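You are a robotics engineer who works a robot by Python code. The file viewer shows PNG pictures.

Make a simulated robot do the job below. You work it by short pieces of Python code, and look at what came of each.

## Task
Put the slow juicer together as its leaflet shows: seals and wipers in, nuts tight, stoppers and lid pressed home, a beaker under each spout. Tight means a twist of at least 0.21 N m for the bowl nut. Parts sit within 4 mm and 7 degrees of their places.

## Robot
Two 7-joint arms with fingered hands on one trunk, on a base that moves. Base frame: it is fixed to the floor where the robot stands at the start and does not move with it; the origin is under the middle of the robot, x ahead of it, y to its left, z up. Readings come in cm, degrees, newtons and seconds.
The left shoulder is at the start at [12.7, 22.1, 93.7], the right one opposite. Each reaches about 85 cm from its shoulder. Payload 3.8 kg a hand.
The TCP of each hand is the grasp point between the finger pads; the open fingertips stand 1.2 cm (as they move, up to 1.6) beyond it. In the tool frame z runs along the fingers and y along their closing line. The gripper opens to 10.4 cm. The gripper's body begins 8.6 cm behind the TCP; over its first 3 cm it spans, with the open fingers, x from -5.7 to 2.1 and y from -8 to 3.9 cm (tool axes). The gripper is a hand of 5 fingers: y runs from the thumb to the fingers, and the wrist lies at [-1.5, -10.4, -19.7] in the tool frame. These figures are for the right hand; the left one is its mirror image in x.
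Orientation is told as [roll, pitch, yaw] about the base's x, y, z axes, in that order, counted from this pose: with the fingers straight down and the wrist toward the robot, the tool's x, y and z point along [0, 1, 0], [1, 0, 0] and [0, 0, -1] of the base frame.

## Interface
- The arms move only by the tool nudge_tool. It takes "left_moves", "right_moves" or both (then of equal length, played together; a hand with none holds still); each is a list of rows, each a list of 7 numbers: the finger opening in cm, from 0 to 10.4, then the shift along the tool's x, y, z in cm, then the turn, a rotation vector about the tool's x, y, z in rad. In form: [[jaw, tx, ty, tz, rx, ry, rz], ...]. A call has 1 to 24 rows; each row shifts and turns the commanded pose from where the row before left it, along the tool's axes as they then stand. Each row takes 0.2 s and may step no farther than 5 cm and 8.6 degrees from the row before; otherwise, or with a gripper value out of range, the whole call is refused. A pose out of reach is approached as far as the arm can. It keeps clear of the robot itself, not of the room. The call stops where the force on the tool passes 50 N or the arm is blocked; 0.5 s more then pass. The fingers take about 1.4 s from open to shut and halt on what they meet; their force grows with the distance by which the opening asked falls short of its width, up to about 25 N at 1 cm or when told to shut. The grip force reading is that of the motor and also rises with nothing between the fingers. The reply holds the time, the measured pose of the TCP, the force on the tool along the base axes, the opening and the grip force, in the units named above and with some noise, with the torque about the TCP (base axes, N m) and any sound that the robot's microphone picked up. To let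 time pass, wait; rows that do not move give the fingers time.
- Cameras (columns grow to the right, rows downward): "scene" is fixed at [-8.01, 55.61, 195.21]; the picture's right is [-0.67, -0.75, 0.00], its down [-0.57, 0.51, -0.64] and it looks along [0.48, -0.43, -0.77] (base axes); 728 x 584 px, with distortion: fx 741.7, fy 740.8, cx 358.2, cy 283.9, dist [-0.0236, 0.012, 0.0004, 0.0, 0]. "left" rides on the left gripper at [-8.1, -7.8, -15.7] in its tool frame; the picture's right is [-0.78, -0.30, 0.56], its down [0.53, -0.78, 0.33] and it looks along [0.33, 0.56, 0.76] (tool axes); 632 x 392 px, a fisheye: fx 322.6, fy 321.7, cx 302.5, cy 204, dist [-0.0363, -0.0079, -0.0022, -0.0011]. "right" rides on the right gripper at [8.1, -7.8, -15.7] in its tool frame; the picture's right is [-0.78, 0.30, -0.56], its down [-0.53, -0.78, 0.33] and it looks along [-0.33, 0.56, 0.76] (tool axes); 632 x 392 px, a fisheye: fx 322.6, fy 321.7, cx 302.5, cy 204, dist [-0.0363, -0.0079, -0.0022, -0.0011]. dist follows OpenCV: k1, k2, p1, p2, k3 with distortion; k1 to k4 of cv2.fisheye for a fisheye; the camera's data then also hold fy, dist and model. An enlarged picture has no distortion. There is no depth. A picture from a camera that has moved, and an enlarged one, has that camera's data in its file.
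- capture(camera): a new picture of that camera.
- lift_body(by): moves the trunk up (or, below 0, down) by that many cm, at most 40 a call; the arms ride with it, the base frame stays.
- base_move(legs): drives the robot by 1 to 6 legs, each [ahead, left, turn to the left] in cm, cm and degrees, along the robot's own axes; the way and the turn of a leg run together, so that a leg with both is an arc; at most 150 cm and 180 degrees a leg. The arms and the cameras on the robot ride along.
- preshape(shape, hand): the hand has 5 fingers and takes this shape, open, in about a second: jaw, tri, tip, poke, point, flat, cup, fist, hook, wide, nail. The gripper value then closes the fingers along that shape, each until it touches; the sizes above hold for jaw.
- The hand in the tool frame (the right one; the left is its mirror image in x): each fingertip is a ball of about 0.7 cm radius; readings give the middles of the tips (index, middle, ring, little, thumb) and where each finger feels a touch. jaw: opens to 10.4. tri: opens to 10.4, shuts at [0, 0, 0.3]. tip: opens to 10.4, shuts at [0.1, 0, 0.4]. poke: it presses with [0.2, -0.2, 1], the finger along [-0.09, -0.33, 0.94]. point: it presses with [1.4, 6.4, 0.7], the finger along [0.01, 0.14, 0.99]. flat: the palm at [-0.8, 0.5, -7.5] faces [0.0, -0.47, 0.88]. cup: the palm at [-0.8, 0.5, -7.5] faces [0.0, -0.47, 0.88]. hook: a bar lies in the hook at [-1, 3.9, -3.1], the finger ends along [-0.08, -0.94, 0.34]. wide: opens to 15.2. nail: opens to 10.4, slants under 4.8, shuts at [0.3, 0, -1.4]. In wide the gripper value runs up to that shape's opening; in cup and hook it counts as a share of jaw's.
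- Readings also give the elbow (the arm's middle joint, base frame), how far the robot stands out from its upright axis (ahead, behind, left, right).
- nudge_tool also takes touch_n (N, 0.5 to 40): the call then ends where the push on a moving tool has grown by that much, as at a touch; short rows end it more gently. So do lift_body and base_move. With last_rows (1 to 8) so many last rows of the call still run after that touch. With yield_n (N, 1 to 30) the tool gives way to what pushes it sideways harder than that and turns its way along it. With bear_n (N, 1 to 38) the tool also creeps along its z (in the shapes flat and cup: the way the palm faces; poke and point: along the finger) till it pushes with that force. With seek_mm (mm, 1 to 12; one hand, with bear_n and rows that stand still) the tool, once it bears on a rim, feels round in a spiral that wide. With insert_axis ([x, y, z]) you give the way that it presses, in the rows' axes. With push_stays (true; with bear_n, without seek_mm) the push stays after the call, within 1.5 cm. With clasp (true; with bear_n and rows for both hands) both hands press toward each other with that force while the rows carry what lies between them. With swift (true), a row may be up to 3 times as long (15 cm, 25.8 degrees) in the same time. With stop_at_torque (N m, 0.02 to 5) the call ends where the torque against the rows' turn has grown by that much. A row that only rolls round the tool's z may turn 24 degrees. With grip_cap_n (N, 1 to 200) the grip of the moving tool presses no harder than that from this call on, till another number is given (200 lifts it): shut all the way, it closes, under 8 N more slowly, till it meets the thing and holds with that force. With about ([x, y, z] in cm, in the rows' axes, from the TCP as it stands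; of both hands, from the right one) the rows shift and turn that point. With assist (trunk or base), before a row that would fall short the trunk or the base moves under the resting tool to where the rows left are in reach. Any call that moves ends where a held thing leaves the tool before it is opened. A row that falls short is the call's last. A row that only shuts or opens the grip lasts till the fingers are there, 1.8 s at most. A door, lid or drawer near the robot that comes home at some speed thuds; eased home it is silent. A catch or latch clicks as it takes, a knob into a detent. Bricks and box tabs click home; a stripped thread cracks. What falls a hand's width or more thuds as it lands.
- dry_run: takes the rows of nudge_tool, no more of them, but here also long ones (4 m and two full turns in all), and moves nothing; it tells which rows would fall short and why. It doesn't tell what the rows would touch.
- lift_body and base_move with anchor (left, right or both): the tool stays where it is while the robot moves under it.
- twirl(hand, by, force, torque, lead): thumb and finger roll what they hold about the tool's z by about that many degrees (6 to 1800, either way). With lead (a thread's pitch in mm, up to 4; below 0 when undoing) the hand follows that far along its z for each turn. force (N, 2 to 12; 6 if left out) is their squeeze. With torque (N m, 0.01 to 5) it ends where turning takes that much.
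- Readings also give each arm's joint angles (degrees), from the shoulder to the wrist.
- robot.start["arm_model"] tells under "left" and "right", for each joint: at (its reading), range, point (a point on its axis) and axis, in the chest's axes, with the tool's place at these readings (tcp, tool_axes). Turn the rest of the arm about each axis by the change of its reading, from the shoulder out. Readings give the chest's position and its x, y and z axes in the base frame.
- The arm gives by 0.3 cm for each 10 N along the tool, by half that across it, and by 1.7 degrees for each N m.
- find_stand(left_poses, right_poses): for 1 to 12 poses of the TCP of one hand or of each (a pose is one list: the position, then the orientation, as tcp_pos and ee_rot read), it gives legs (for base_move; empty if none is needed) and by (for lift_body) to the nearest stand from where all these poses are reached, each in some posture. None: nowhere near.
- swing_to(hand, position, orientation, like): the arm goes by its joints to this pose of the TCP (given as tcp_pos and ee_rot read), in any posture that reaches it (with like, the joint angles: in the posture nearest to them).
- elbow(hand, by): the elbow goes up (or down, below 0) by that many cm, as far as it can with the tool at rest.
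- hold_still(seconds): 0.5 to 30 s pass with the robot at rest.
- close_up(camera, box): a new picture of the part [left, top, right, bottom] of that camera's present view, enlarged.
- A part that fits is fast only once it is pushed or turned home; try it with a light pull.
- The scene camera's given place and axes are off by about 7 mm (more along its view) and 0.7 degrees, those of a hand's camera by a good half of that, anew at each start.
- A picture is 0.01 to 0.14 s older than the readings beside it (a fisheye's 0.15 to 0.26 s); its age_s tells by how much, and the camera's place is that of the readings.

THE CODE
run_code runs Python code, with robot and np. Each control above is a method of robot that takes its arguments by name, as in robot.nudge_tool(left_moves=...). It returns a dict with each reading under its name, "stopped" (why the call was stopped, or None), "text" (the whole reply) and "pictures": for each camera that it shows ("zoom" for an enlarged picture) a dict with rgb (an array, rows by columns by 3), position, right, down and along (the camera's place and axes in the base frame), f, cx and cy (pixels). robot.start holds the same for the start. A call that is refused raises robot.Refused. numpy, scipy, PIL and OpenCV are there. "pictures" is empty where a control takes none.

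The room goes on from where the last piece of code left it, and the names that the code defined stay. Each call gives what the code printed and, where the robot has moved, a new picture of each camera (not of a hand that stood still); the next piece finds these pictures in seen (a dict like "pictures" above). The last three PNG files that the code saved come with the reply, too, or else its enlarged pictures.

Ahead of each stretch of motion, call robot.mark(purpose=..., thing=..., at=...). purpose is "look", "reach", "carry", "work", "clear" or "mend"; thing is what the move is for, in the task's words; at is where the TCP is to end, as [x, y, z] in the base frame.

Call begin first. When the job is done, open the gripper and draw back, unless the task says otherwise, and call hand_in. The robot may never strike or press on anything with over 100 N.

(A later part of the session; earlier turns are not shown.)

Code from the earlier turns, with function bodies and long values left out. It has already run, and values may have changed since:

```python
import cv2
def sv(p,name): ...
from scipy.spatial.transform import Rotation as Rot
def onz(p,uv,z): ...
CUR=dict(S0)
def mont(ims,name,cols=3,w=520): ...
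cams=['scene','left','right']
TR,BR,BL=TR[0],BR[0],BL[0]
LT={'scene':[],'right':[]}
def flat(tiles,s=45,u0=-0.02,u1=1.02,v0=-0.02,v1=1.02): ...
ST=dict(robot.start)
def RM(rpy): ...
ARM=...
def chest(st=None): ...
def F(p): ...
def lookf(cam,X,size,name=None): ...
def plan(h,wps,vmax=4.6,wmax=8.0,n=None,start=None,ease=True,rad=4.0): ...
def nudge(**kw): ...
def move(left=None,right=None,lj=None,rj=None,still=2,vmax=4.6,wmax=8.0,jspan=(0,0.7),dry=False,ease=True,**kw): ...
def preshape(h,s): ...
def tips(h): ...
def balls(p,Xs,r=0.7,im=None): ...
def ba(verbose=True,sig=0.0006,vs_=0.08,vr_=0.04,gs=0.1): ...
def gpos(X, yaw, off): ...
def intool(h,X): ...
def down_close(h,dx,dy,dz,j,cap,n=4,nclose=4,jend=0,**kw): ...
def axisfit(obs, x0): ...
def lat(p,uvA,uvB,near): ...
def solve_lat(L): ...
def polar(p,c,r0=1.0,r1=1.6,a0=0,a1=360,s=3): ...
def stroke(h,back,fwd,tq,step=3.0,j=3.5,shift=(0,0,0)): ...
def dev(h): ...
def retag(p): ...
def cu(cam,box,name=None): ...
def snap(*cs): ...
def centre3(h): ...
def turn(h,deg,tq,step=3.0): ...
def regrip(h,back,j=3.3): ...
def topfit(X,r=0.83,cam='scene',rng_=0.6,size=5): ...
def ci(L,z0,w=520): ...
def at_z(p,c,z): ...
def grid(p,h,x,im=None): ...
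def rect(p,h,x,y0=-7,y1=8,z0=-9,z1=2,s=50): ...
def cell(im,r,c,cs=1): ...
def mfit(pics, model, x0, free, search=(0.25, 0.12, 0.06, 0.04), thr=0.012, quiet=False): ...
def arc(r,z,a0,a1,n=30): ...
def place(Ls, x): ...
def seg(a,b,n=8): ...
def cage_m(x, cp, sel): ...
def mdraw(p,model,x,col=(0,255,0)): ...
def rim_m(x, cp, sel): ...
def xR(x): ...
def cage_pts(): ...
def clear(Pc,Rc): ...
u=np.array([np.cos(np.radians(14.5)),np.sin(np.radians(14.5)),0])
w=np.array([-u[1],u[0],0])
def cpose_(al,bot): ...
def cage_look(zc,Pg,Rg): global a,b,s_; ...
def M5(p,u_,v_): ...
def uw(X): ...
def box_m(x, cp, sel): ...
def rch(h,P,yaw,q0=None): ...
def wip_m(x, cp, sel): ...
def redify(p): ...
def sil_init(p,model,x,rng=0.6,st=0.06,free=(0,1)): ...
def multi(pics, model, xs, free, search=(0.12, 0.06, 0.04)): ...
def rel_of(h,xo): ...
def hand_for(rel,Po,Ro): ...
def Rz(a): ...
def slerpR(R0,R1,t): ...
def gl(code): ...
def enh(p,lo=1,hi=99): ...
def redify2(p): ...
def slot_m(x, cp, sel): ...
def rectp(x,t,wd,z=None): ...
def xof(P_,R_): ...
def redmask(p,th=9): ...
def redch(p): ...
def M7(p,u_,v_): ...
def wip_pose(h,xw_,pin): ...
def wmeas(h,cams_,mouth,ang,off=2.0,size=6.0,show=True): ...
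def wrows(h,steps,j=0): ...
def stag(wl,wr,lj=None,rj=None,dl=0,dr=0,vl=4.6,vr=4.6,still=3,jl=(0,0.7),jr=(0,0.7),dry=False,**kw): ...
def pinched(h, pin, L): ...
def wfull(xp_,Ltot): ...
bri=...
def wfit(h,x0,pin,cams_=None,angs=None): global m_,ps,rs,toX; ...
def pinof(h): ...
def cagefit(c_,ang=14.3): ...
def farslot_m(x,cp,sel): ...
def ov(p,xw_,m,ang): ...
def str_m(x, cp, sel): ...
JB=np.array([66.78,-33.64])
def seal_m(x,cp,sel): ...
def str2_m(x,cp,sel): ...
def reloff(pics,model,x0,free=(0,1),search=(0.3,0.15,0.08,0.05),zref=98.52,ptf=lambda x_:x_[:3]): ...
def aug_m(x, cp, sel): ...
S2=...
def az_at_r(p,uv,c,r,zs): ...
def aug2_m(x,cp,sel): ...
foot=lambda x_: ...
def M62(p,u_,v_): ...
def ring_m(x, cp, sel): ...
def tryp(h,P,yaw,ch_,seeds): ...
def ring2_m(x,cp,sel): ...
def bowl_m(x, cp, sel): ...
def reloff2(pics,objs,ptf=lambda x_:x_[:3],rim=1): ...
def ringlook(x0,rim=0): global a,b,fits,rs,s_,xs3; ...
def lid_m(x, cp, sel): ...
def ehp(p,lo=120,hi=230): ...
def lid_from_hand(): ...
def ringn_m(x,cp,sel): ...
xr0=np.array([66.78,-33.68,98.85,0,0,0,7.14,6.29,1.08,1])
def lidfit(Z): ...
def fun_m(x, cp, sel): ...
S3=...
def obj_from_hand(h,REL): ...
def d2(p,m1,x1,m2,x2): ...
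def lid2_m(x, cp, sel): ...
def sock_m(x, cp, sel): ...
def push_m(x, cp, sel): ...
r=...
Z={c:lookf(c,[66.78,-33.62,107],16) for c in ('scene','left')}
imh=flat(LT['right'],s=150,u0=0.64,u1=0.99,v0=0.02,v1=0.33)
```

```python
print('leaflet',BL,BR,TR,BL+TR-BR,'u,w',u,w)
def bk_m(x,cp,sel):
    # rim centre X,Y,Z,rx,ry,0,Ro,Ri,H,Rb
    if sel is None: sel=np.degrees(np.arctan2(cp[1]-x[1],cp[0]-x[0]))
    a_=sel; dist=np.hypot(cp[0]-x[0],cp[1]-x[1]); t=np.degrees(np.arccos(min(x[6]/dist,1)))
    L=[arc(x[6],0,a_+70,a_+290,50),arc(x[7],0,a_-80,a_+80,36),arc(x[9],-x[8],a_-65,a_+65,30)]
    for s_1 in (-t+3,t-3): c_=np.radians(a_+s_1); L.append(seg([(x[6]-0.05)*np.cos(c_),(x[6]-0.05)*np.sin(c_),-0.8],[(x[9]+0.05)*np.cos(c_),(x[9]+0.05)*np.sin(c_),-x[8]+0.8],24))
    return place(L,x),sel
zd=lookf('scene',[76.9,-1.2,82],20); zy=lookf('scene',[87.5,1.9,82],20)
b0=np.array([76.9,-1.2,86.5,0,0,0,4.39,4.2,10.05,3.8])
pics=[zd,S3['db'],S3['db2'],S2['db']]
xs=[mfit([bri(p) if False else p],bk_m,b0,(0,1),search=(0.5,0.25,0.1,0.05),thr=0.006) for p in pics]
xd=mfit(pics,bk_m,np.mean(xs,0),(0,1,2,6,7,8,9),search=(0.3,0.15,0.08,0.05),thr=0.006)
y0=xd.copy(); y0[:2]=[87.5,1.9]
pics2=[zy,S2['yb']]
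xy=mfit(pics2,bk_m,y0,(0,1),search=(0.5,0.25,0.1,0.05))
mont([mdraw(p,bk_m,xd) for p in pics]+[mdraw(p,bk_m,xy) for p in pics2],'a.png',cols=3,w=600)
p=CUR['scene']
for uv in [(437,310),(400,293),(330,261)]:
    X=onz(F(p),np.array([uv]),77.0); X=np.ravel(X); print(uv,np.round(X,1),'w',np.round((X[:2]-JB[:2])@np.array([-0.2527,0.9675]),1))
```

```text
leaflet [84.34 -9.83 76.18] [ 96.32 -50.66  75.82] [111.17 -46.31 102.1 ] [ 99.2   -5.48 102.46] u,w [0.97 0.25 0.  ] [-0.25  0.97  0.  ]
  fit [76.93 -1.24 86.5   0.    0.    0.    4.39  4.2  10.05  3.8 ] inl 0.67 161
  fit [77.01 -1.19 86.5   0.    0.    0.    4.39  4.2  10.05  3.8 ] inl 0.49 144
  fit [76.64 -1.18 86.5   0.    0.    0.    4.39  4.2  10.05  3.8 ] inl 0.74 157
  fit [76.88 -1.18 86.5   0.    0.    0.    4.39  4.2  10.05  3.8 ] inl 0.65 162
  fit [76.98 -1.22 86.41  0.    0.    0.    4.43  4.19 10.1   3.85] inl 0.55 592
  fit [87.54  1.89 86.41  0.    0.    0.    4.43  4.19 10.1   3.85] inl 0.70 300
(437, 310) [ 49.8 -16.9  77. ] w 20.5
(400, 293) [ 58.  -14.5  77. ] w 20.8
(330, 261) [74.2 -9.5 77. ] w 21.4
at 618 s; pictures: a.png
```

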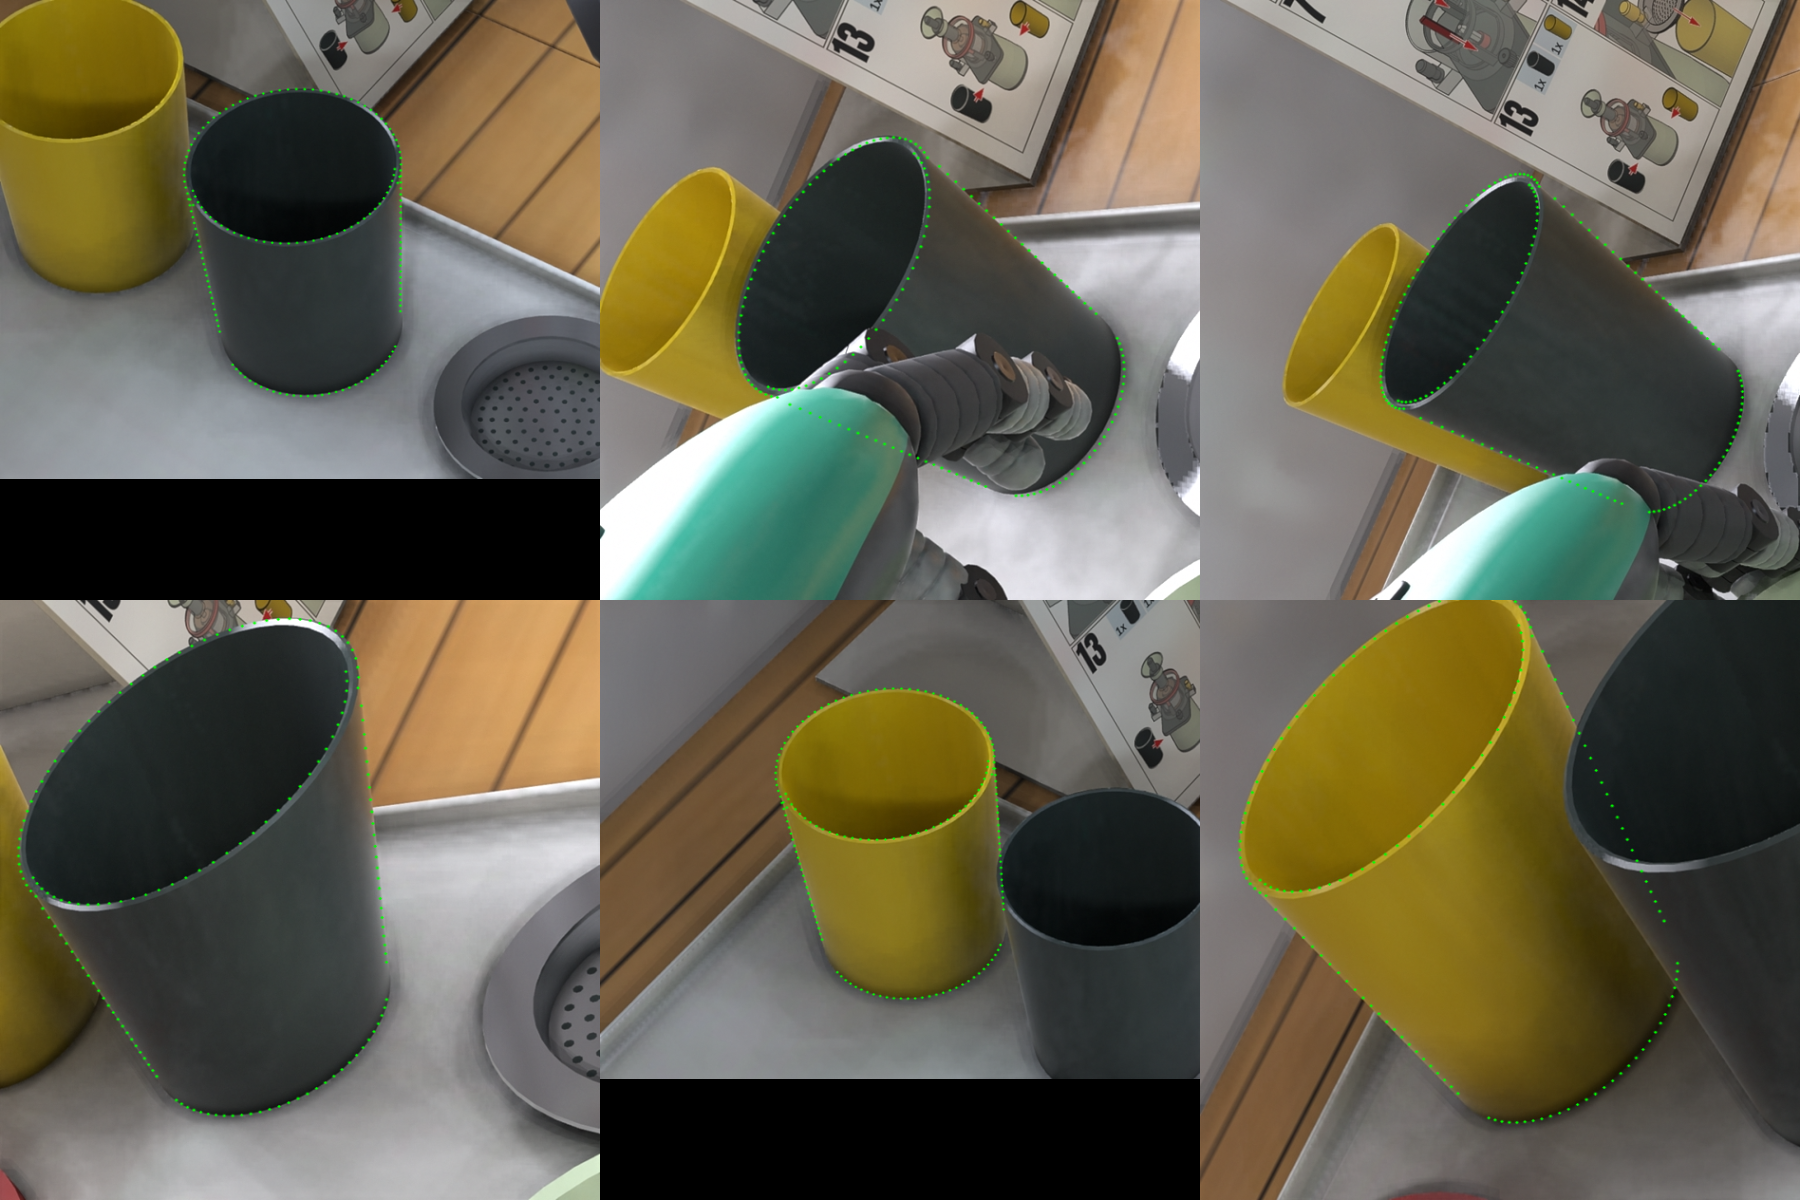

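```python
DB=xd.copy(); YB=xy.copy()
JA=np.array([66.75,-33.63]); ww=np.array([-0.2527,0.9675]); uu=np.array([0.9675,0.2527])
def leanR(h,yaw,th,pit=0): return RM([0,0,yaw])@Rot.from_euler('x',pit,degrees=True).as_matrix()@Rot.from_euler('y',-th if h=='left' else th,degrees=True).as_matrix()
def bgrip(h,rim,yaw,th,depth=1.6,xo=0.6):
    # TCP so that the beaker axis passes xo (toward the little finger) from the TCP; TCP 'depth' under the rim
    s=1 if h=='left' else -1
    return np.array(rim,float)-RM([0,0,yaw])@np.array([s*xo,0,-depth]),leanR(h,yaw,th)
def handpts(h,op,shape='jaw'):
    # rough spheres (x for the right hand, mirrored for left): x,y,z,r
    a=op/2+0.7; S=[]
    for x,dz,k in ((0.6,0,0),(-1.1,0,0),(-2.8,-0.35,0.1),(-4.3,-2.0,0.2)):
        tip=np.array([x,a,0.35+dz]); pip=np.array([x*1.05,max(a*0.55+2.6,a+0.3),-4.3+dz*0.6]); kn=np.array([x*1.05,2.9,-8.6+dz*0.2])
        for t in np.linspace(0,1,5): S.append([*(tip+(pip-tip)*t),0.75+0.2*t])
        for t in np.linspace(0.25,1,4): S.append([*(pip+(kn-pip)*t),1.0+0.2*t])
    tip=np.array([0,-a,0.25]); ip=np.array([0,-a-0.2,-2.6]); b=np.array([0,-4.0,-9.5])
    for t in np.linspace(0,1,4): S.append([*(tip+(ip-tip)*t),0.8+0.2*t])
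    for t in np.linspace(0.2,1,5): S.append([*(ip+(b-ip)*t),1.1+1.1*t])
    for x in (0.1,-1.8,-3.7):
        for y,z in ((1.5,-10),(-1.5,-11),(-4,-13),(-6.5,-15.5)): S.append([x,y,z,2.1])
    S.append([-1.5,-10.4,-19.7,4.2]); S.append([8.1,-7.8,-15.7,2.2]); S.append([5,-8.6,-17,0.9])
    S=np.array(S)
    if h=='left': S[:,0]*=-1
    return S
def cyl_d(P,c,R,z0,z1):
    dr=np.hypot(P[:,0]-c[0],P[:,1]-c[1])-R; dz=np.maximum(z0-P[:,2],P[:,2]-z1)
    return np.hypot(np.maximum(dr,0),np.maximum(dz,0))+np.minimum(np.maximum(dr,dz),0)
def box_d(P,cu_,cw,hu,hw,z0,z1):
    d=np.stack([np.abs((P[:,:2]-JA)@uu-cu_)-hu,np.abs((P[:,:2]-JA)@ww-cw)-hw,np.maximum(z0-P[:,2],P[:,2]-z1)],1)
    return np.linalg.norm(np.maximum(d,0),axis=1)+np.minimum(d.max(1),0)
def leaf_d(P):
    eu=BR-BL; ev=TR-BR; a=np.clip((P-BL)@eu/(eu@eu),0,1); b=np.clip((P-BL)@ev/(ev@ev),0,1)
    return np.linalg.norm(P-(BL+a[:,None]*eu+b[:,None]*ev),axis=1)
OBS={'base':lambda P:cyl_d(P,JA,7.5,76,89),'plate':lambda P:box_d(P,0,0,11.5,7,89,90.2),'bowl':lambda P:cyl_d(P,JA,7.2,90,99.3),'funnel':lambda P:cyl_d(P,JA,5.5,104.5,110.8),
 'spouts':lambda P:box_d(P,0,0,1.3,11.2,90,92.6),'stopD':lambda P:cyl_d(P,JA+9.2*ww,1.1,92,95.6),'stopY':lambda P:cyl_d(P,JA-9.2*ww,1.1,92,95.6),'leaflet':leaf_d,
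 'yb':lambda P:cyl_d(P,YB,4.43,76,86.5),'db':lambda P:cyl_d(P,DB,4.43,76,86.5),'cyl':lambda P:cyl_d(P,[85,-54],1.2,76,80),'top':lambda P:P[:,2]-76.5}
def clr(h,P,R,op,skip=(),show=True):
    S=handpts(h,op); W_=P+S[:,:3]@R.T; o={k:(f(W_)-S[:,3]).min() for k,f in OBS.items() if k not in skip}
    if show: print('   clear',{k:round(float(v),1) for k,v in sorted(o.items(),key=lambda t:t[1])[:4]})
    return o
ch=chest(); qL=np.array(ST['left_joint angles']); seeds=[qL,[78,75,-81,128,60,-51,31],[90,30,-80,90,60,-60,30]]
DP=np.r_[JA+13.2*ww,86.1]; YP=np.r_[JA-13.2*ww,86.1]; print(DP,YP)
for th in (15,20):
  for yaw in (-45,-60,-75):
    P,R=bgrip('left',DB[:3],yaw,th); s=tryp('left',P,R,ch,seeds); print('pick',th,yaw,'err %.2f marg %.0f'%(s[1],s[2]),np.round(s[0]),np.round(s[3])); clr('left',P,R,10.4,skip=('db',))
  for yaw in (15,0,-15):
    P,R=bgrip('left',DP,yaw,th); s=tryp('left',P,R,ch,seeds); print('place',th,yaw,'err %.2f marg %.0f'%(s[1],s[2]),np.round(s[0]),np.round(s[3])); clr('left',P,R,10.4,skip=('db',))
```

```text
[ 63.41 -20.86  86.1 ] [ 70.09 -46.4   86.1 ]
pick 15 -45 err 0.00 marg 58 [ 83.  38. -76.  66. 104. -57. -22.] [ 43.  23. 106.]
   clear {'yb': 0.1, 'leaflet': 6.6, 'top': 6.8, 'plate': 17.8}
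pick 15 -60 err 0.00 marg 46 [ 85.  30. -76.  51. 112. -69. -43.] [ 45.  19. 106.]
   clear {'yb': 1.8, 'leaflet': 6.1, 'top': 6.8, 'plate': 16.7}
pick 15 -75 err 0.00 marg 27 [ 90.  19. -83.  29. 122. -81. -65.] [ 47.  13. 108.]
   clear {'yb': 3.8, 'leaflet': 6.1, 'top': 6.8, 'plate': 15.9}
place 15 15 err 0.00 marg 31 [ 112.   15. -116.  107.   52.  -67.  126.] [ 48.  12. 117.]
   clear {'spouts': 2.1, 'stopD': 2.9, 'bowl': 3.0, 'funnel': 4.6}
place 15 0 err 0.00 marg 36 [ 78.  26. -83. 108.  35. -76.  89.] [ 45.  17. 102.]
   clear {'spouts': 1.7, 'stopD': 2.6, 'base': 3.5, 'plate': 3.6}
place 15 -15 err 0.00 marg 37 [ 77.  29. -81. 107.  42. -65.  71.] [ 44.  19. 102.]
   clear {'spouts': 1.1, 'base': 2.0, 'plate': 2.1, 'stopD': 2.2}
pick 20 -45 err 0.00 marg 55 [ 83.  36. -75.  60. 109. -60. -25.] [ 44.  22. 105.]
   clear {'yb': -0.3, 'leaflet': 6.5, 'top': 6.6, 'plate': 17.9}
pick 20 -60 err 0.00 marg 40 [ 88.  27. -84.  42. 123. -71. -47.] [ 46.  17. 107.]
   clear {'yb': 1.5, 'leaflet': 6.0, 'top': 6.6, 'plate': 16.9}
pick 20 -75 err 0.78 marg 20 [ 88.  15. -71.  22. 112. -88. -65.] [ 48.   8. 108.]
   clear {'yb': 3.2, 'leaflet': 5.9, 'top': 6.6, 'plate': 16.1}
place 20 15 err 0.00 marg 32 [ 74.  24. -82. 109.  28. -83. 105.] [ 45.  16. 101.]
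   clear {'spouts': 2.8, 'stopD': 3.7, 'bowl': 4.1, 'base': 5.1}
place 20 0 err 0.00 marg 34 [ 74.  28. -80. 110.  33. -71.  90.] [ 44.  18. 101.]
   clear {'spouts': 2.3, 'stopD': 3.4, 'base': 3.5, 'plate': 3.8}
place 20 -15 err 0.00 marg 36 [ 75.  32. -80. 108.  44. -60.  72.] [ 43.  20. 102.]
   clear {'spouts': 1.8, 'base': 2.0, 'plate': 2.4, 'stopD': 2.9}
at 618 s; pictures: none, as the robot has not moved
```

```python
Pg,Rg=bgrip('left',[76.95,-1.2,86.45],-62,17,depth=1.3); Pp,Rp=bgrip('left',DP,5,17,depth=1.3); clr('left',Pg,Rg,10.4,skip=('db',)); clr('left',Pp,Rp,10.4,skip=('db',))
W1=[([66.62,-33.39,113.5],-29.6,2),([70,-20,111],leanR('left',-40,6),6),(Pg+[0,0,12],Rg,5),(Pg+[0,0,4.5],Rg)]
r=move(left=W1+[(Pg,Rg,0),(Pg+[0,0,4],Rg,2),([70,-10,88.5],leanR('left',-30,17),5),(Pp+np.r_[5*ww,2.2],Rp,3),(Pp+[0,0,1],Rp,0.5),(Pp,Rp)],dry=True)
if 'every row is in reach' in r['text']:
    robot.mark(purpose='clear',thing='pusher',at=[66.62,-33.39,113.5])
    r=nudge(left_moves=[[4.6,0,0,0,0,0,0]])
    robot.mark(purpose='reach',thing='dark beaker',at=list(map(float,Pg)))
    r=move(left=W1,lj=10.4,jspan=(0.3,0.9),still=0)
    r=preshape('left','jaw')
    ps=snap()
    Z={c:lookf(c,[76.9,-1.2,84],20) for c in ('scene','left')}
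    ZJ={c:lookf(c,[66.78,-33.6,104.5],17) for c in ('scene','right')}
    xdl=mfit([Z['left']],bk_m,DB,(0,1),search=(0.5,0.25,0.1,0.05),thr=0.006)
    mont([Z['scene'],mdraw(Z['left'],bk_m,xdl),ZJ['scene'],ZJ['right']],'a.png',cols=2,w=640)
```

```text
clear {'yb': 2.1, 'leaflet': 6.2, 'top': 7.1, 'plate': 16.6}
   clear {'spouts': 2.2, 'stopD': 3.0, 'base': 4.1, 'plate': 4.1}
24 rows; every row is in reach
left fingertips at the last pose, as now bent (base frame): [[65.3, -22.2, 84.5], [65.0, -20.6, 84.0], [62.8, -17.2, 90.3], [62.6, -15.9, 90.3], [61.7, -21.7, 84.4]]
t 619.6 stopped: None
   | left_mean force: [-0.08, -0.13, 0.55]
   | right_mean force: [0.01, -0.1, 0.18]
   | left joints allow a turn about the tool's z of: [70.0, -50.0]
left P [ 66.65 -33.4  109.47] rpy [0.1, -0.1, -29.6] F [0.8, -0.8, -0.4] T [0.03, 0.0, 0.02] open 4.47 grip 0.0 {} q [125  -2 -92  69  89 -69  46]
t 622.5 stopped: None
   | left joints allow a turn about the tool's z of: [10.0, -140.0]
left P [76.39 -1.56 89.58] rpy [-17.0, 0.1, -62.1] F [0.5, -0.3, -0.8] T [0.0, -0.02, 0.02] open 9.79 grip 0.0 {} q [ 90  29 -77  48 116 -74 -43]
t 623.5 stopped: None
10.39 [[-0.56, 5.84, 0.35], [1.14, 5.95, 0.41], [2.85, 5.38, 0.27], [4.4, 4.84, -1.49], [0.01, -6.06, 0.27]]
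  fit [76.88 -1.16 86.41  0.    0.    0.    4.43  4.19 10.1   3.85] inl 0.65 113
at 624 s; pictures: scene, left, a.png
```

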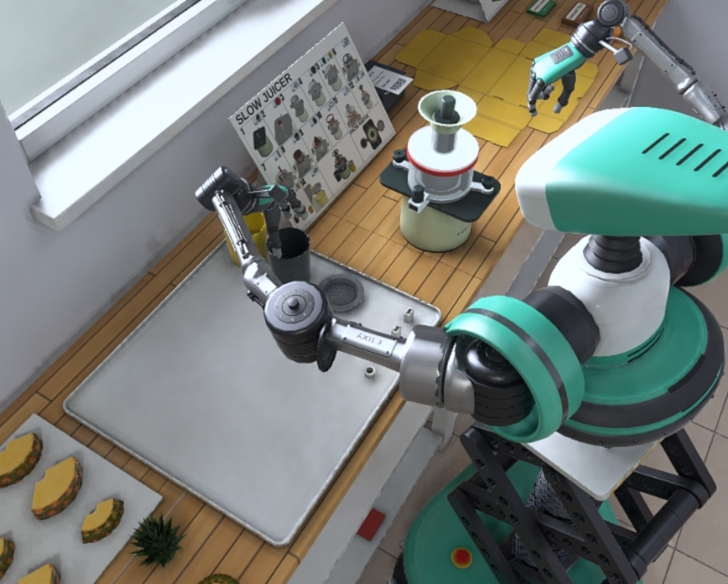

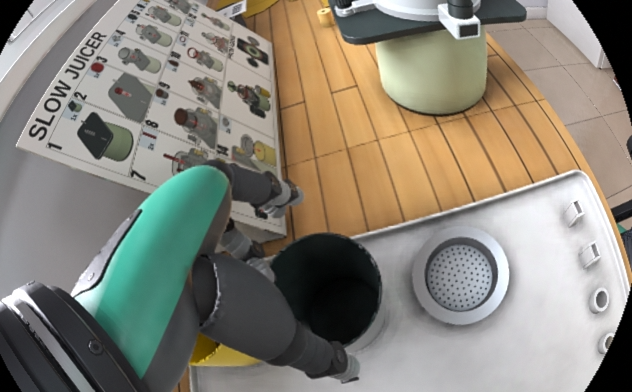

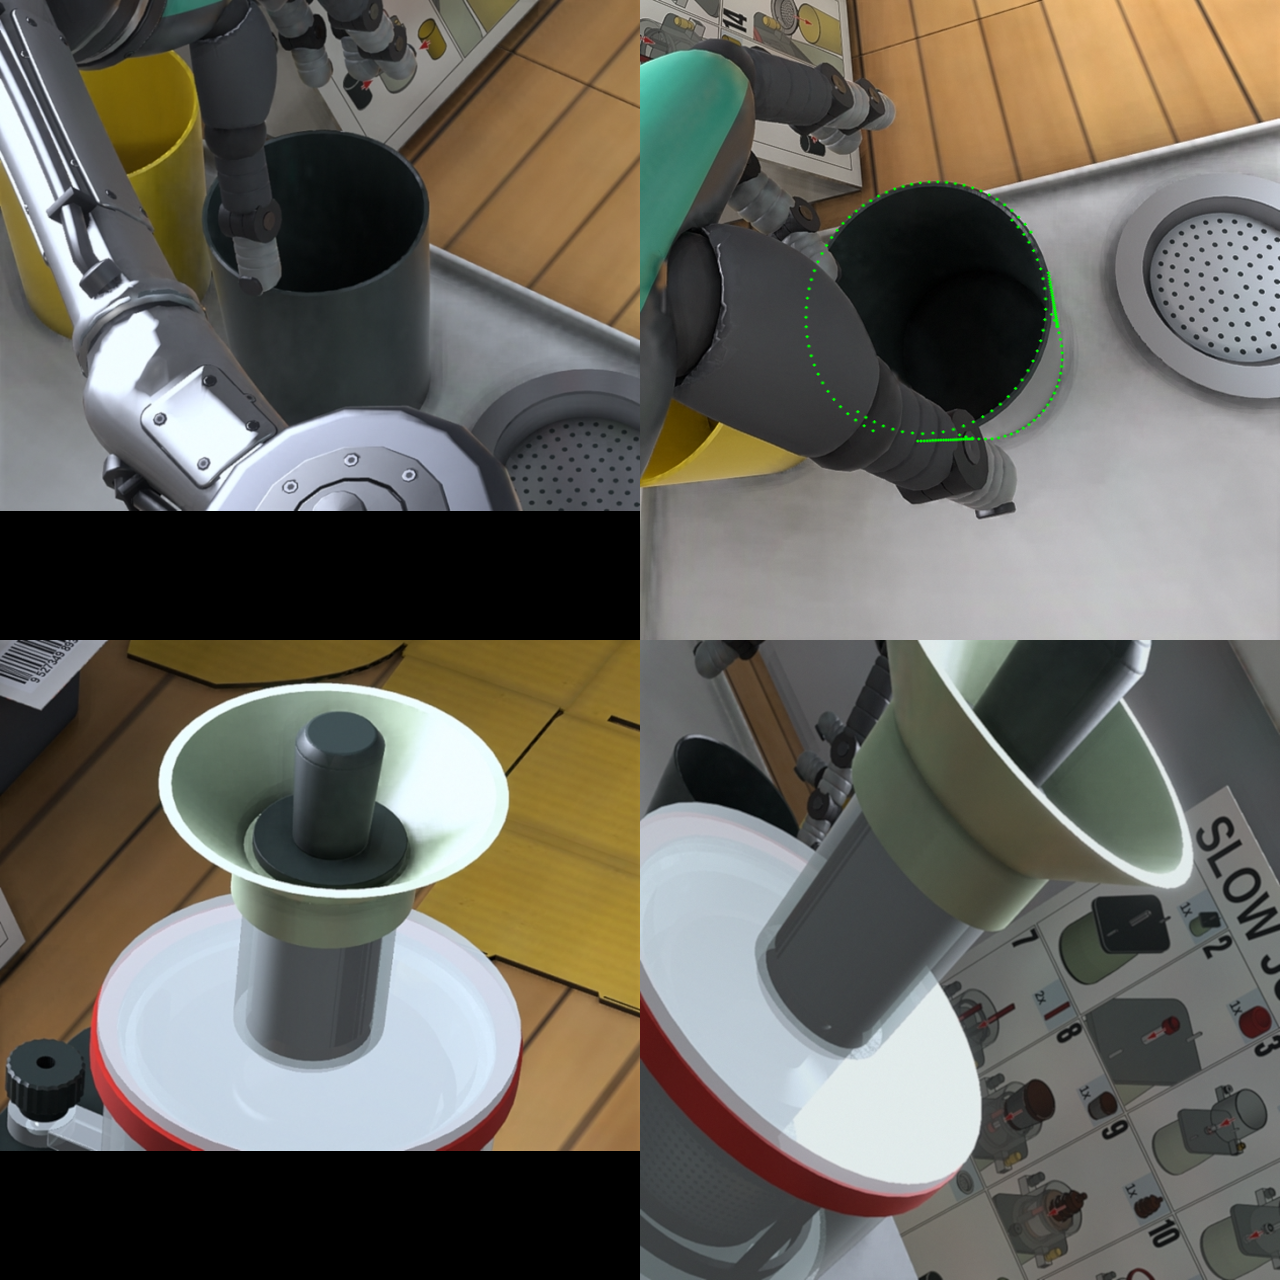

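```python
S3['sieve3']=lookf('left',[65.9,-5.2,77.5],14); S3['spout_l2']=lookf('left',[64.3,-24.5,90.5],9); S3['base_l2']=lookf('left',[66.78,-33.64,81],20)
Pg,Rg=bgrip('left',[76.9,-1.17,86.45],-62,17,depth=1.3)
robot.mark(purpose='reach',thing='dark beaker',at=list(map(float,Pg)))
r=move(left=[(Pg,Rg)],still=1,vmax=1.6,touch_n=5)
print(ST['left_fingertips'])
if not r['stopped']:
    r=nudge(left_moves=[[7.4,0,0,0,0,0,0]]*5,grip_cap_n=12)
    print(ST['left_fingertips'])
ps=snap()
Z={c:lookf(c,[76.9,-1.2,84],18) for c in ('scene','left')}
xdl=mfit([Z['left']],bk_m,xdl,(0,1),search=(0.5,0.25,0.1,0.05),thr=0.006); xds=mfit([Z['scene']],bk_m,xdl,(0,1),search=(0.5,0.25,0.1,0.05),thr=0.006); xds2=mfit([Z['scene']],bk_m,xds,(0,1,3,4),search=(0.1,0.05),thr=0.006)
print(intool('left',xdl))
mont([mdraw(Z['scene'],bk_m,xds2),mdraw(Z['left'],bk_m,xdl)],'a.png',cols=2,w=720)
```

```text
t 625.6 stopped: None
   | left joints allow a turn about the tool's z of: [10.0, -140.0]
left P [76.64 -1.55 85.21] rpy [-17.0, 0.1, -62.1] F [-0.4, 0.0, 0.1] T [0.0, -0.02, 0.01] open 10.4 grip 0.0 {} q [ 87  27 -79  44 117 -72 -48]
[[-0.56, 5.84, 0.35], [1.14, 5.95, 0.41], [2.81, 5.88, -0.01], [4.21, 5.37, -1.71], [0.01, -6.06, 0.27]]
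t 627.5 stopped: None
   | left_mean force: [0.08, -0.11, -0.05]
   | left_touch: [[-0.73, 4.39, -1.1], [1.18, 4.23, 0.45], -, -, [-0.02, -4.08, -0.14]]
   | right_mean force: [0.07, 0.03, -0.19]
   | left joints allow a turn about the tool's z of: [10.0, -140.0]
left P [76.63 -1.56 85.21] rpy [-17.0, 0.1, -62.1] F [1.0, 0.2, -0.3] T [-0.04, 0.03, 0.0] open 7.96 grip 12.3 {'left_touch': [[-0.73, 4.39, -1.1], [1.18, 4.23, 0.45], None, None, [-0.02, -4.08, -0.14]]} q [ 87  27 -79  44 117 -72 -48]
[[-0.59, 4.67, 0.39], [1.12, 4.79, 0.33], [2.76, 4.37, 0.0], [4.34, 4.53, -1.39], [0.02, -4.69, 0.3]]
  fit [77.15 -1.19 86.41  0.    0.    0.    4.43  4.19 10.1   3.85] inl 0.54 112
  fit [77.15 -1.42 86.41  0.    0.    0.    4.43  4.19 10.1   3.85] inl 0.58 140
  fit [77.15 -1.42 86.41 -0.    0.07  0.    4.43  4.19 10.1   3.85] inl 0.56 143
[ 0.25 -0.09 -1.33]
at 627 s; pictures: scene, left, a.png
```

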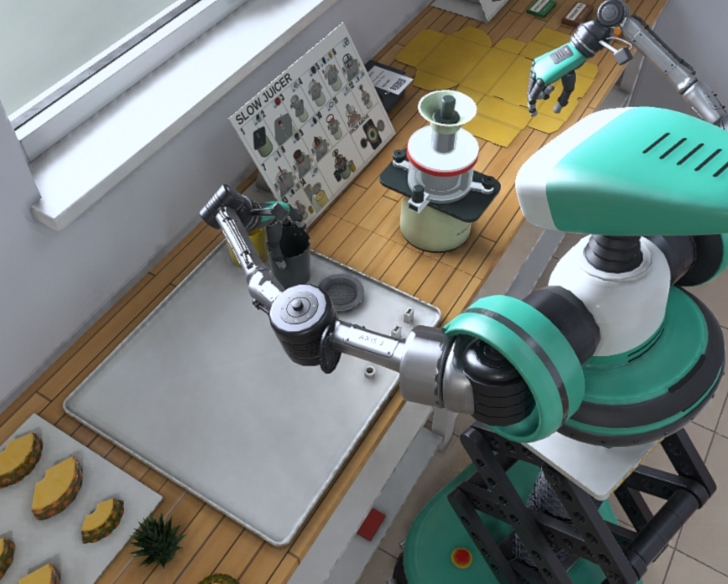

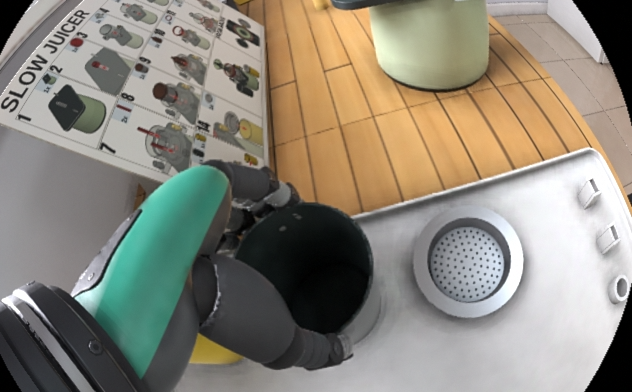

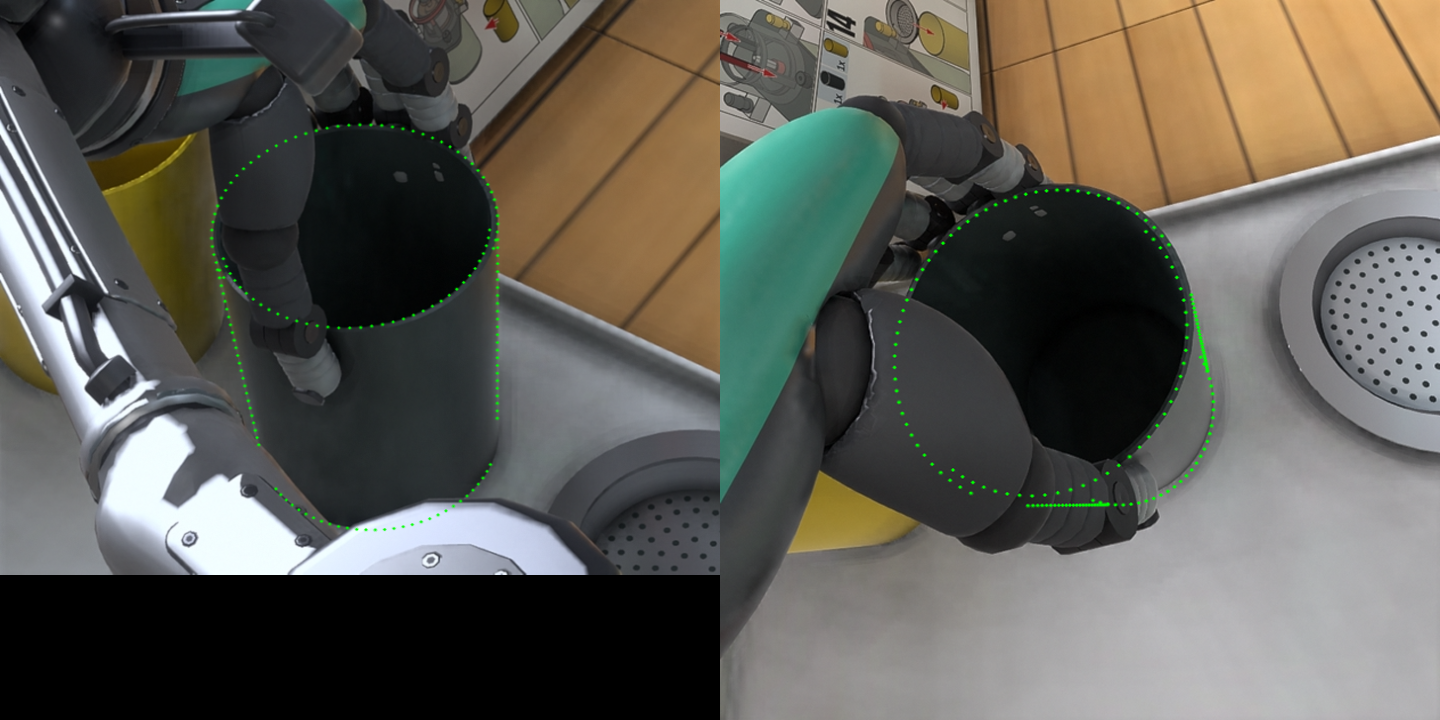

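```python
xo=xdl.copy(); xo[:2]=[77.1,-1.3]
REL=rel_of('left',xo)
def hp(h,Po,yaw_o): return hand_for(REL,Po,Rz(yaw_o))
Wp=[(*hp('left',xo[:3]+[-0.3,-0.1,4.0],0),2.5),(*hp('left',[69,-9.5,90.0],35),5),(*hp('left',np.r_[JA+18.2*ww,88.6],66),3),hp('left',np.r_[JA+13.2*ww,86.75],67)]
for P,R in plan('left',Wp,3.0)[3::2]:
    o=clr('left',P,R,8.0,skip=('db',),show=False); k=min(o,key=o.get); print(np.round(P,1),k,round(o[k],1),end='; ')
r=move(left=Wp,dry=True,vmax=3.0)
if 'every row is in reach' in r['text']:
    robot.mark(purpose='carry',thing='dark beaker',at=list(map(float,Wp[-1][0]-[0,0,0.7])))
    r=move(left=Wp,vmax=3.0,wmax=6.5,still=4)
    ps=snap()
    Z={c:lookf(c,[64.3,-24,85],24) for c in ('scene','left')}
    mont([Z['scene'],Z['left']],'a.png',cols=2,w=800)
```

```text
[72.4 -6.  89. ] yb 6.9; [69.2 -9.4 88.7] yb 10.2; [ 66.1 -12.6  88.2] spouts 9.0; [ 63.1 -16.1  87.4] spouts 6.0; [ 63.2 -20.5  85.9] spouts 3.0; 15 rows; every row is in reach
left fingertips at the last pose, as now bent (base frame): [[68.1, -21.7, 85.4], [68.0, -20.0, 84.9], [67.5, -18.3, 84.8], [67.4, -16.5, 85.7], [58.7, -21.8, 85.3]]
t 631.1 stopped: None
   | left_mean force: [-0.02, 0.01, -0.86]
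   | left_touch: [[-0.4, 4.38, -0.28], [1.1, 4.32, 0.44], -, -, [-0.05, -4.05, -0.09]]
   | right_mean force: [-0.11, 0.15, 0.09]
   | left joints allow a turn about the tool's z of: [60.0, -100.0]
left P [ 63.4  -21.32  85.76] rpy [-17.4, 0.2, 4.9] F [0.3, -0.8, -1.1] T [-0.03, -0.01, 0.0] open 7.96 grip 12.4 {'left_touch': [[-0.4, 4.38, -0.28], [1.1, 4.32, 0.44], None, None, [-0.05, -4.05, -0.09]]} q [ 93  26 -97 110  41 -70 105]
at 631 s; pictures: scene, left, a.png
```

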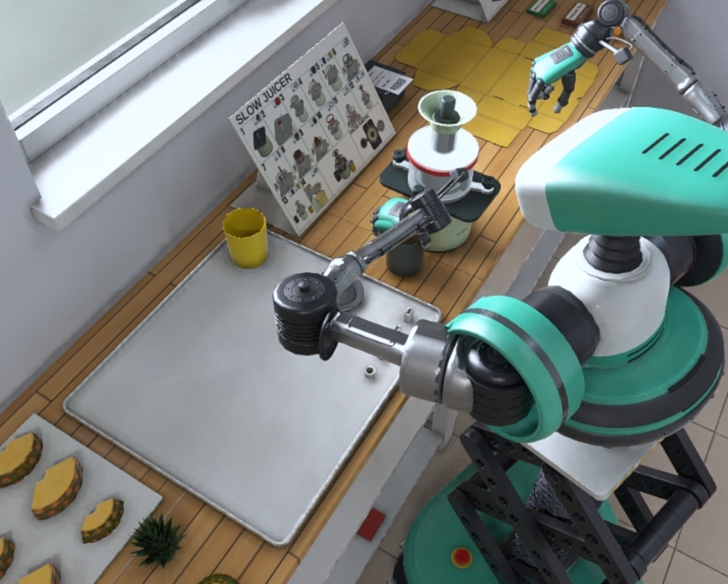

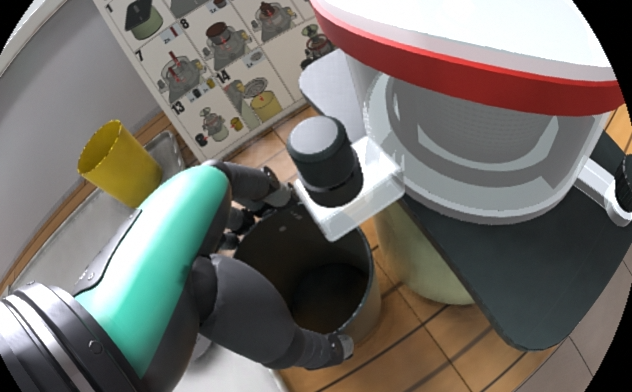

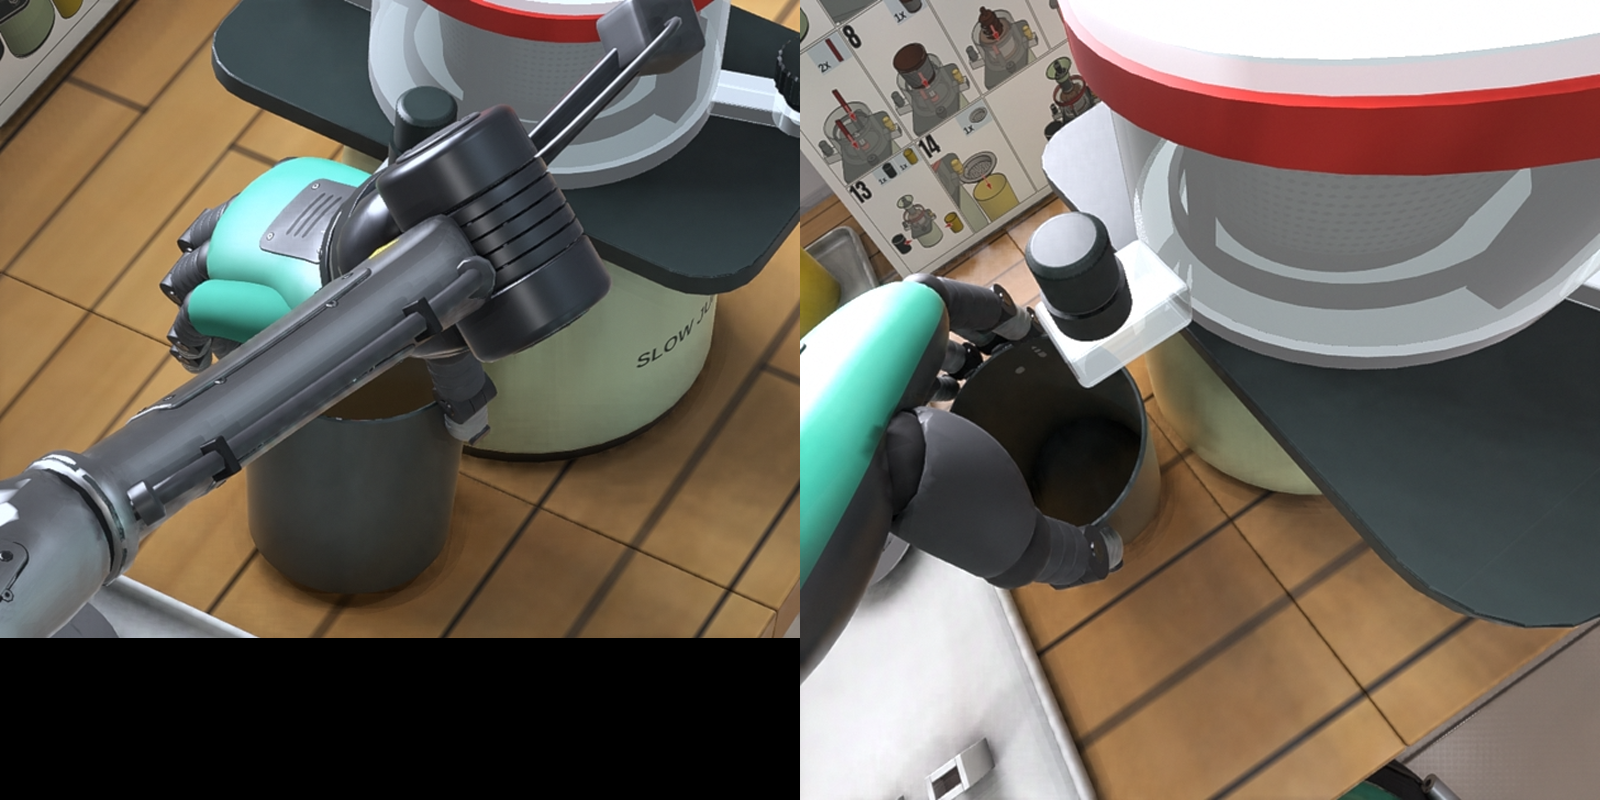

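```python
def knob_m(x,cp,sel):
    # top centre X,Y,Z,0,0,0,R,len
    if sel is None: sel=np.degrees(np.arctan2(cp[1]-x[1],cp[0]-x[0]))
    a_=sel; dist=np.hypot(cp[0]-x[0],cp[1]-x[1]); t=np.degrees(np.arccos(min(x[6]/dist,1)))
    L=[arc(x[6]-0.08,-0.05,a_+t+10,a_+360-t-10,30)]
    for s_1 in (-t,t): c_=np.radians(a_+s_1); L.append(seg([x[6]*np.cos(c_),x[6]*np.sin(c_),-0.35],[x[6]*np.cos(c_),x[6]*np.sin(c_),-x[7]],14))
    return place(L,x),sel
def bk2_m(x,cp,sel):
    Ls,sel=bk_m(x,cp,sel); return Ls,sel
x0=np.r_[obj_from_hand('left',REL),DB[6:]]; print(np.round(x0,2))
zl=lookf('left',x0[:3],13); zs=lookf('scene',x0[:3]-[0,0,4],18); zk=lookf('left',np.r_[JA+9.2*ww,94.5],5); zr=lookf('scene',[66.75,-33.63,98],20)
bl=mfit([zl],bk_m,x0,(0,1),search=(0.4,0.2,0.1,0.05),thr=0.006); bs=mfit([zs],bk_m,x0,(0,1),search=(0.4,0.2,0.1,0.05),thr=0.006); bs2=mfit([zs],bk_m,bs,(0,1,3,4),search=(0.1,0.05),thr=0.006)
kl=mfit([zk],knob_m,np.r_[JA+9.2*ww,95.55,0,0,0,1.05,1.6],(0,1),search=(0.5,0.25,0.1,0.05))
rs=mfit([redify(zr)],ringn_m,xr0,(0,1),search=(0.4,0.2,0.1,0.05))
def uw(P): return np.round([(np.array(P)[:2]-JA)@uu,(np.array(P)[:2]-JA)@ww],2)
print('left: beaker',uw(bl),'stopper',uw(kl),'scene: beaker',uw(bs),uw(bs2),'ring',uw(rs))
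mont([mdraw(zl,bk_m,bl),mdraw(zs,bk_m,bs2),mdraw(zk,knob_m,kl),mdraw(zr,ringn_m,rs)],'a.png',cols=2,w=620)
```

```text
[ 63.35 -20.78  86.95  -0.41   0.07   0.     4.43   4.19  10.1    3.85]
  fit [ 63.53 -20.65  86.95  -0.41   0.07   0.     4.43   4.19  10.1    3.85] inl 0.76 127
  fit [ 63.37 -20.86  86.95  -0.41   0.07   0.     4.43   4.19  10.1    3.85] inl 0.60 121
  fit [ 63.4  -20.87  86.95  -0.29   0.36   0.     4.43   4.19  10.1    3.85] inl 0.67 123
  fit [ 64.39 -24.65  95.55   0.     0.     0.     1.05   1.6 ] inl 0.67 58
  fit [ 66.76 -33.6   98.85   0.     0.     0.     7.14   6.29   1.08   1.  ] inl 0.94 32
left: beaker [ 0.17 13.37] stopper [-0.01  9.28] scene: beaker [-0.04 13.21] [-0.02 13.19] ring [0.01 0.03]
at 631 s; pictures: a.png
```

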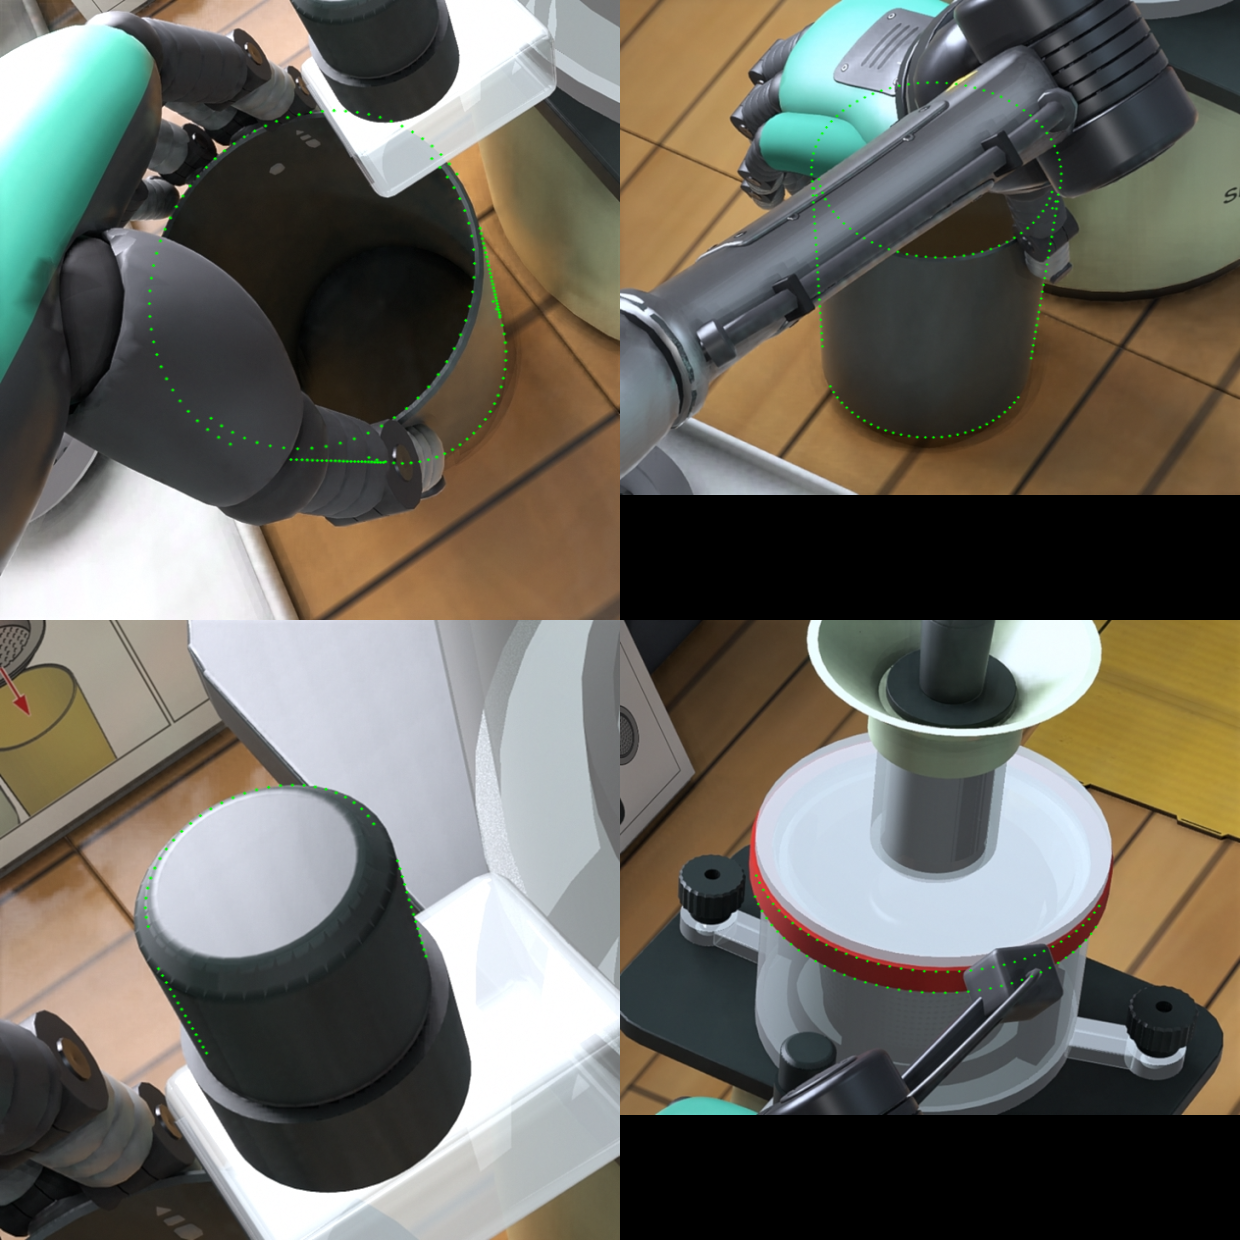

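```python
c=-0.06*uu-0.05*ww
r=nudge(left_moves=wrows('left',[[c[0],c[1],-0.35],[0,0,-0.25],[0,0,-0.2],[0,0,-0.15],[0,0,-0.1]],7.4)+[[7.4,0,0,0,0,0,0]]*3,touch_n=2.5)
DB[:2]=JA+13.2*ww
ch=chest(); qR=np.array(ST['right_joint angles']); seedsR=[qR,[80,30,80,80,-60,-60,0],[40,40,0,60,90,-60,-30],[60,20,40,60,60,-60,0]]
print(ARM['right']['rng'].T)
SV=np.array([65.9,-5.2,77.9])
for s_ in (0,10,16,22,28):
    ch1=(ch[0]+np.r_[s_*np.array([-0.276,0.961]),0],ch[1]); out=[]
    for nm,X,yaws in (('ypick',YB[:3],(15,30,45)),('yplace',YP,(15,25,40)),('spick',SV,(15,40))):
        for yaw in yaws:
            P,R=bgrip('right',X,yaw,17 if nm!='spick' else 0,depth=1.3 if nm!='spick' else 0); s=tryp('right',P,R,ch1,seedsR); out.append('%s%d:%.1f/%.0f/q4=%.0f'%(nm,yaw,s[1],s[2],s[0][3]))
    print(s_,' '.join(out))
for yaw in (15,30,45): P,R=bgrip('right',YB[:3],yaw,17,depth=1.3); clr('right',P,R,10.4,skip=('yb',))
sv(snap('scene')[0],'a.png')
```

```text
t 633.1 stopped: stopped in row 7 (left hand): the force on the tool changed by as much as was asked; the commanded pose now lies on the row's line, as far along as the tool got
   | left_mean force: [-0.16, 0.01, 1.82]
   | left_touch: [[-0.44, 4.23, -0.1], [1.02, 4.28, 0.35], -, -, [-0.06, -4.2, -0.16]]
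   | right_mean force: [-0.31, 0.15, 0.4]
   | left joints allow a turn about the tool's z of: [360.0, -100.0]
   | stopped in row 7 (left hand): the force on the tool changed by as much as was asked; the commanded pose now lies on the row's line, as far along as the tool got
left P [ 63.17 -21.4   84.79] rpy [-17.4, 0.1, 4.9] F [-0.3, -0.2, 1.5] T [-0.01, -0.06, 0.0] open 8.04 grip 12.5 {'left_touch': [[-0.44, 4.23, -0.1], [1.02, 4.28, 0.35], None, None, [-0.06, -4.2, -0.16]]} q [ 92  26 -97 109  40 -70 106]
[[ -66.  -23. -147.    2. -164. -115. -172.]
 [ 170.  147.  147.  144.  164.  115.  172.]]
0 ypick15:5.7/0/q4=8 ypick30:6.2/4/q4=25 ypick45:7.9/0/q4=2 yplace15:0.0/52/q4=92 yplace25:0.0/49/q4=86 yplace40:0.0/39/q4=76 spick15:0.0/28/q4=88 spick40:0.0/34/q4=88
10 ypick15:3.9/4/q4=22 ypick30:5.5/5/q4=19 ypick45:7.2/7/q4=9 yplace15:0.0/49/q4=70 yplace25:0.0/41/q4=62 yplace40:0.0/30/q4=46 spick15:0.0/40/q4=95 spick40:0.0/46/q4=93
16 ypick15:3.9/23/q4=27 ypick30:5.8/0/q4=2 ypick45:7.9/0/q4=2 yplace15:0.0/43/q4=50 yplace25:0.0/34/q4=36 yplace40:1.4/18/q4=26 spick15:0.0/43/q4=96 spick40:0.0/51/q4=93
22 ypick15:4.2/11/q4=25 ypick30:6.5/12/q4=19 ypick45:8.5/7/q4=9 yplace15:1.2/4/q4=6 yplace25:2.9/24/q4=26 yplace40:5.3/24/q4=26 spick15:0.0/47/q4=95 spick40:0.0/53/q4=90
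28 ypick15:5.6/5/q4=7 ypick30:6.9/9/q4=11 ypick45:9.4/13/q4=25 yplace15:5.1/24/q4=26 yplace25:6.5/24/q4=26 yplace40:8.4/25/q4=27 spick15:0.0/51/q4=93 spick40:0.0/54/q4=86
   clear {'leaflet': 2.8, 'top': 7.0, 'plate': 17.4, 'bowl': 18.2}
   clear {'leaflet': 3.0, 'top': 7.0, 'plate': 16.6, 'bowl': 17.9}
   clear {'leaflet': 2.8, 'top': 7.0, 'plate': 16.9, 'bowl': 18.7}
at 633 s; pictures: scene, left, a.png
```

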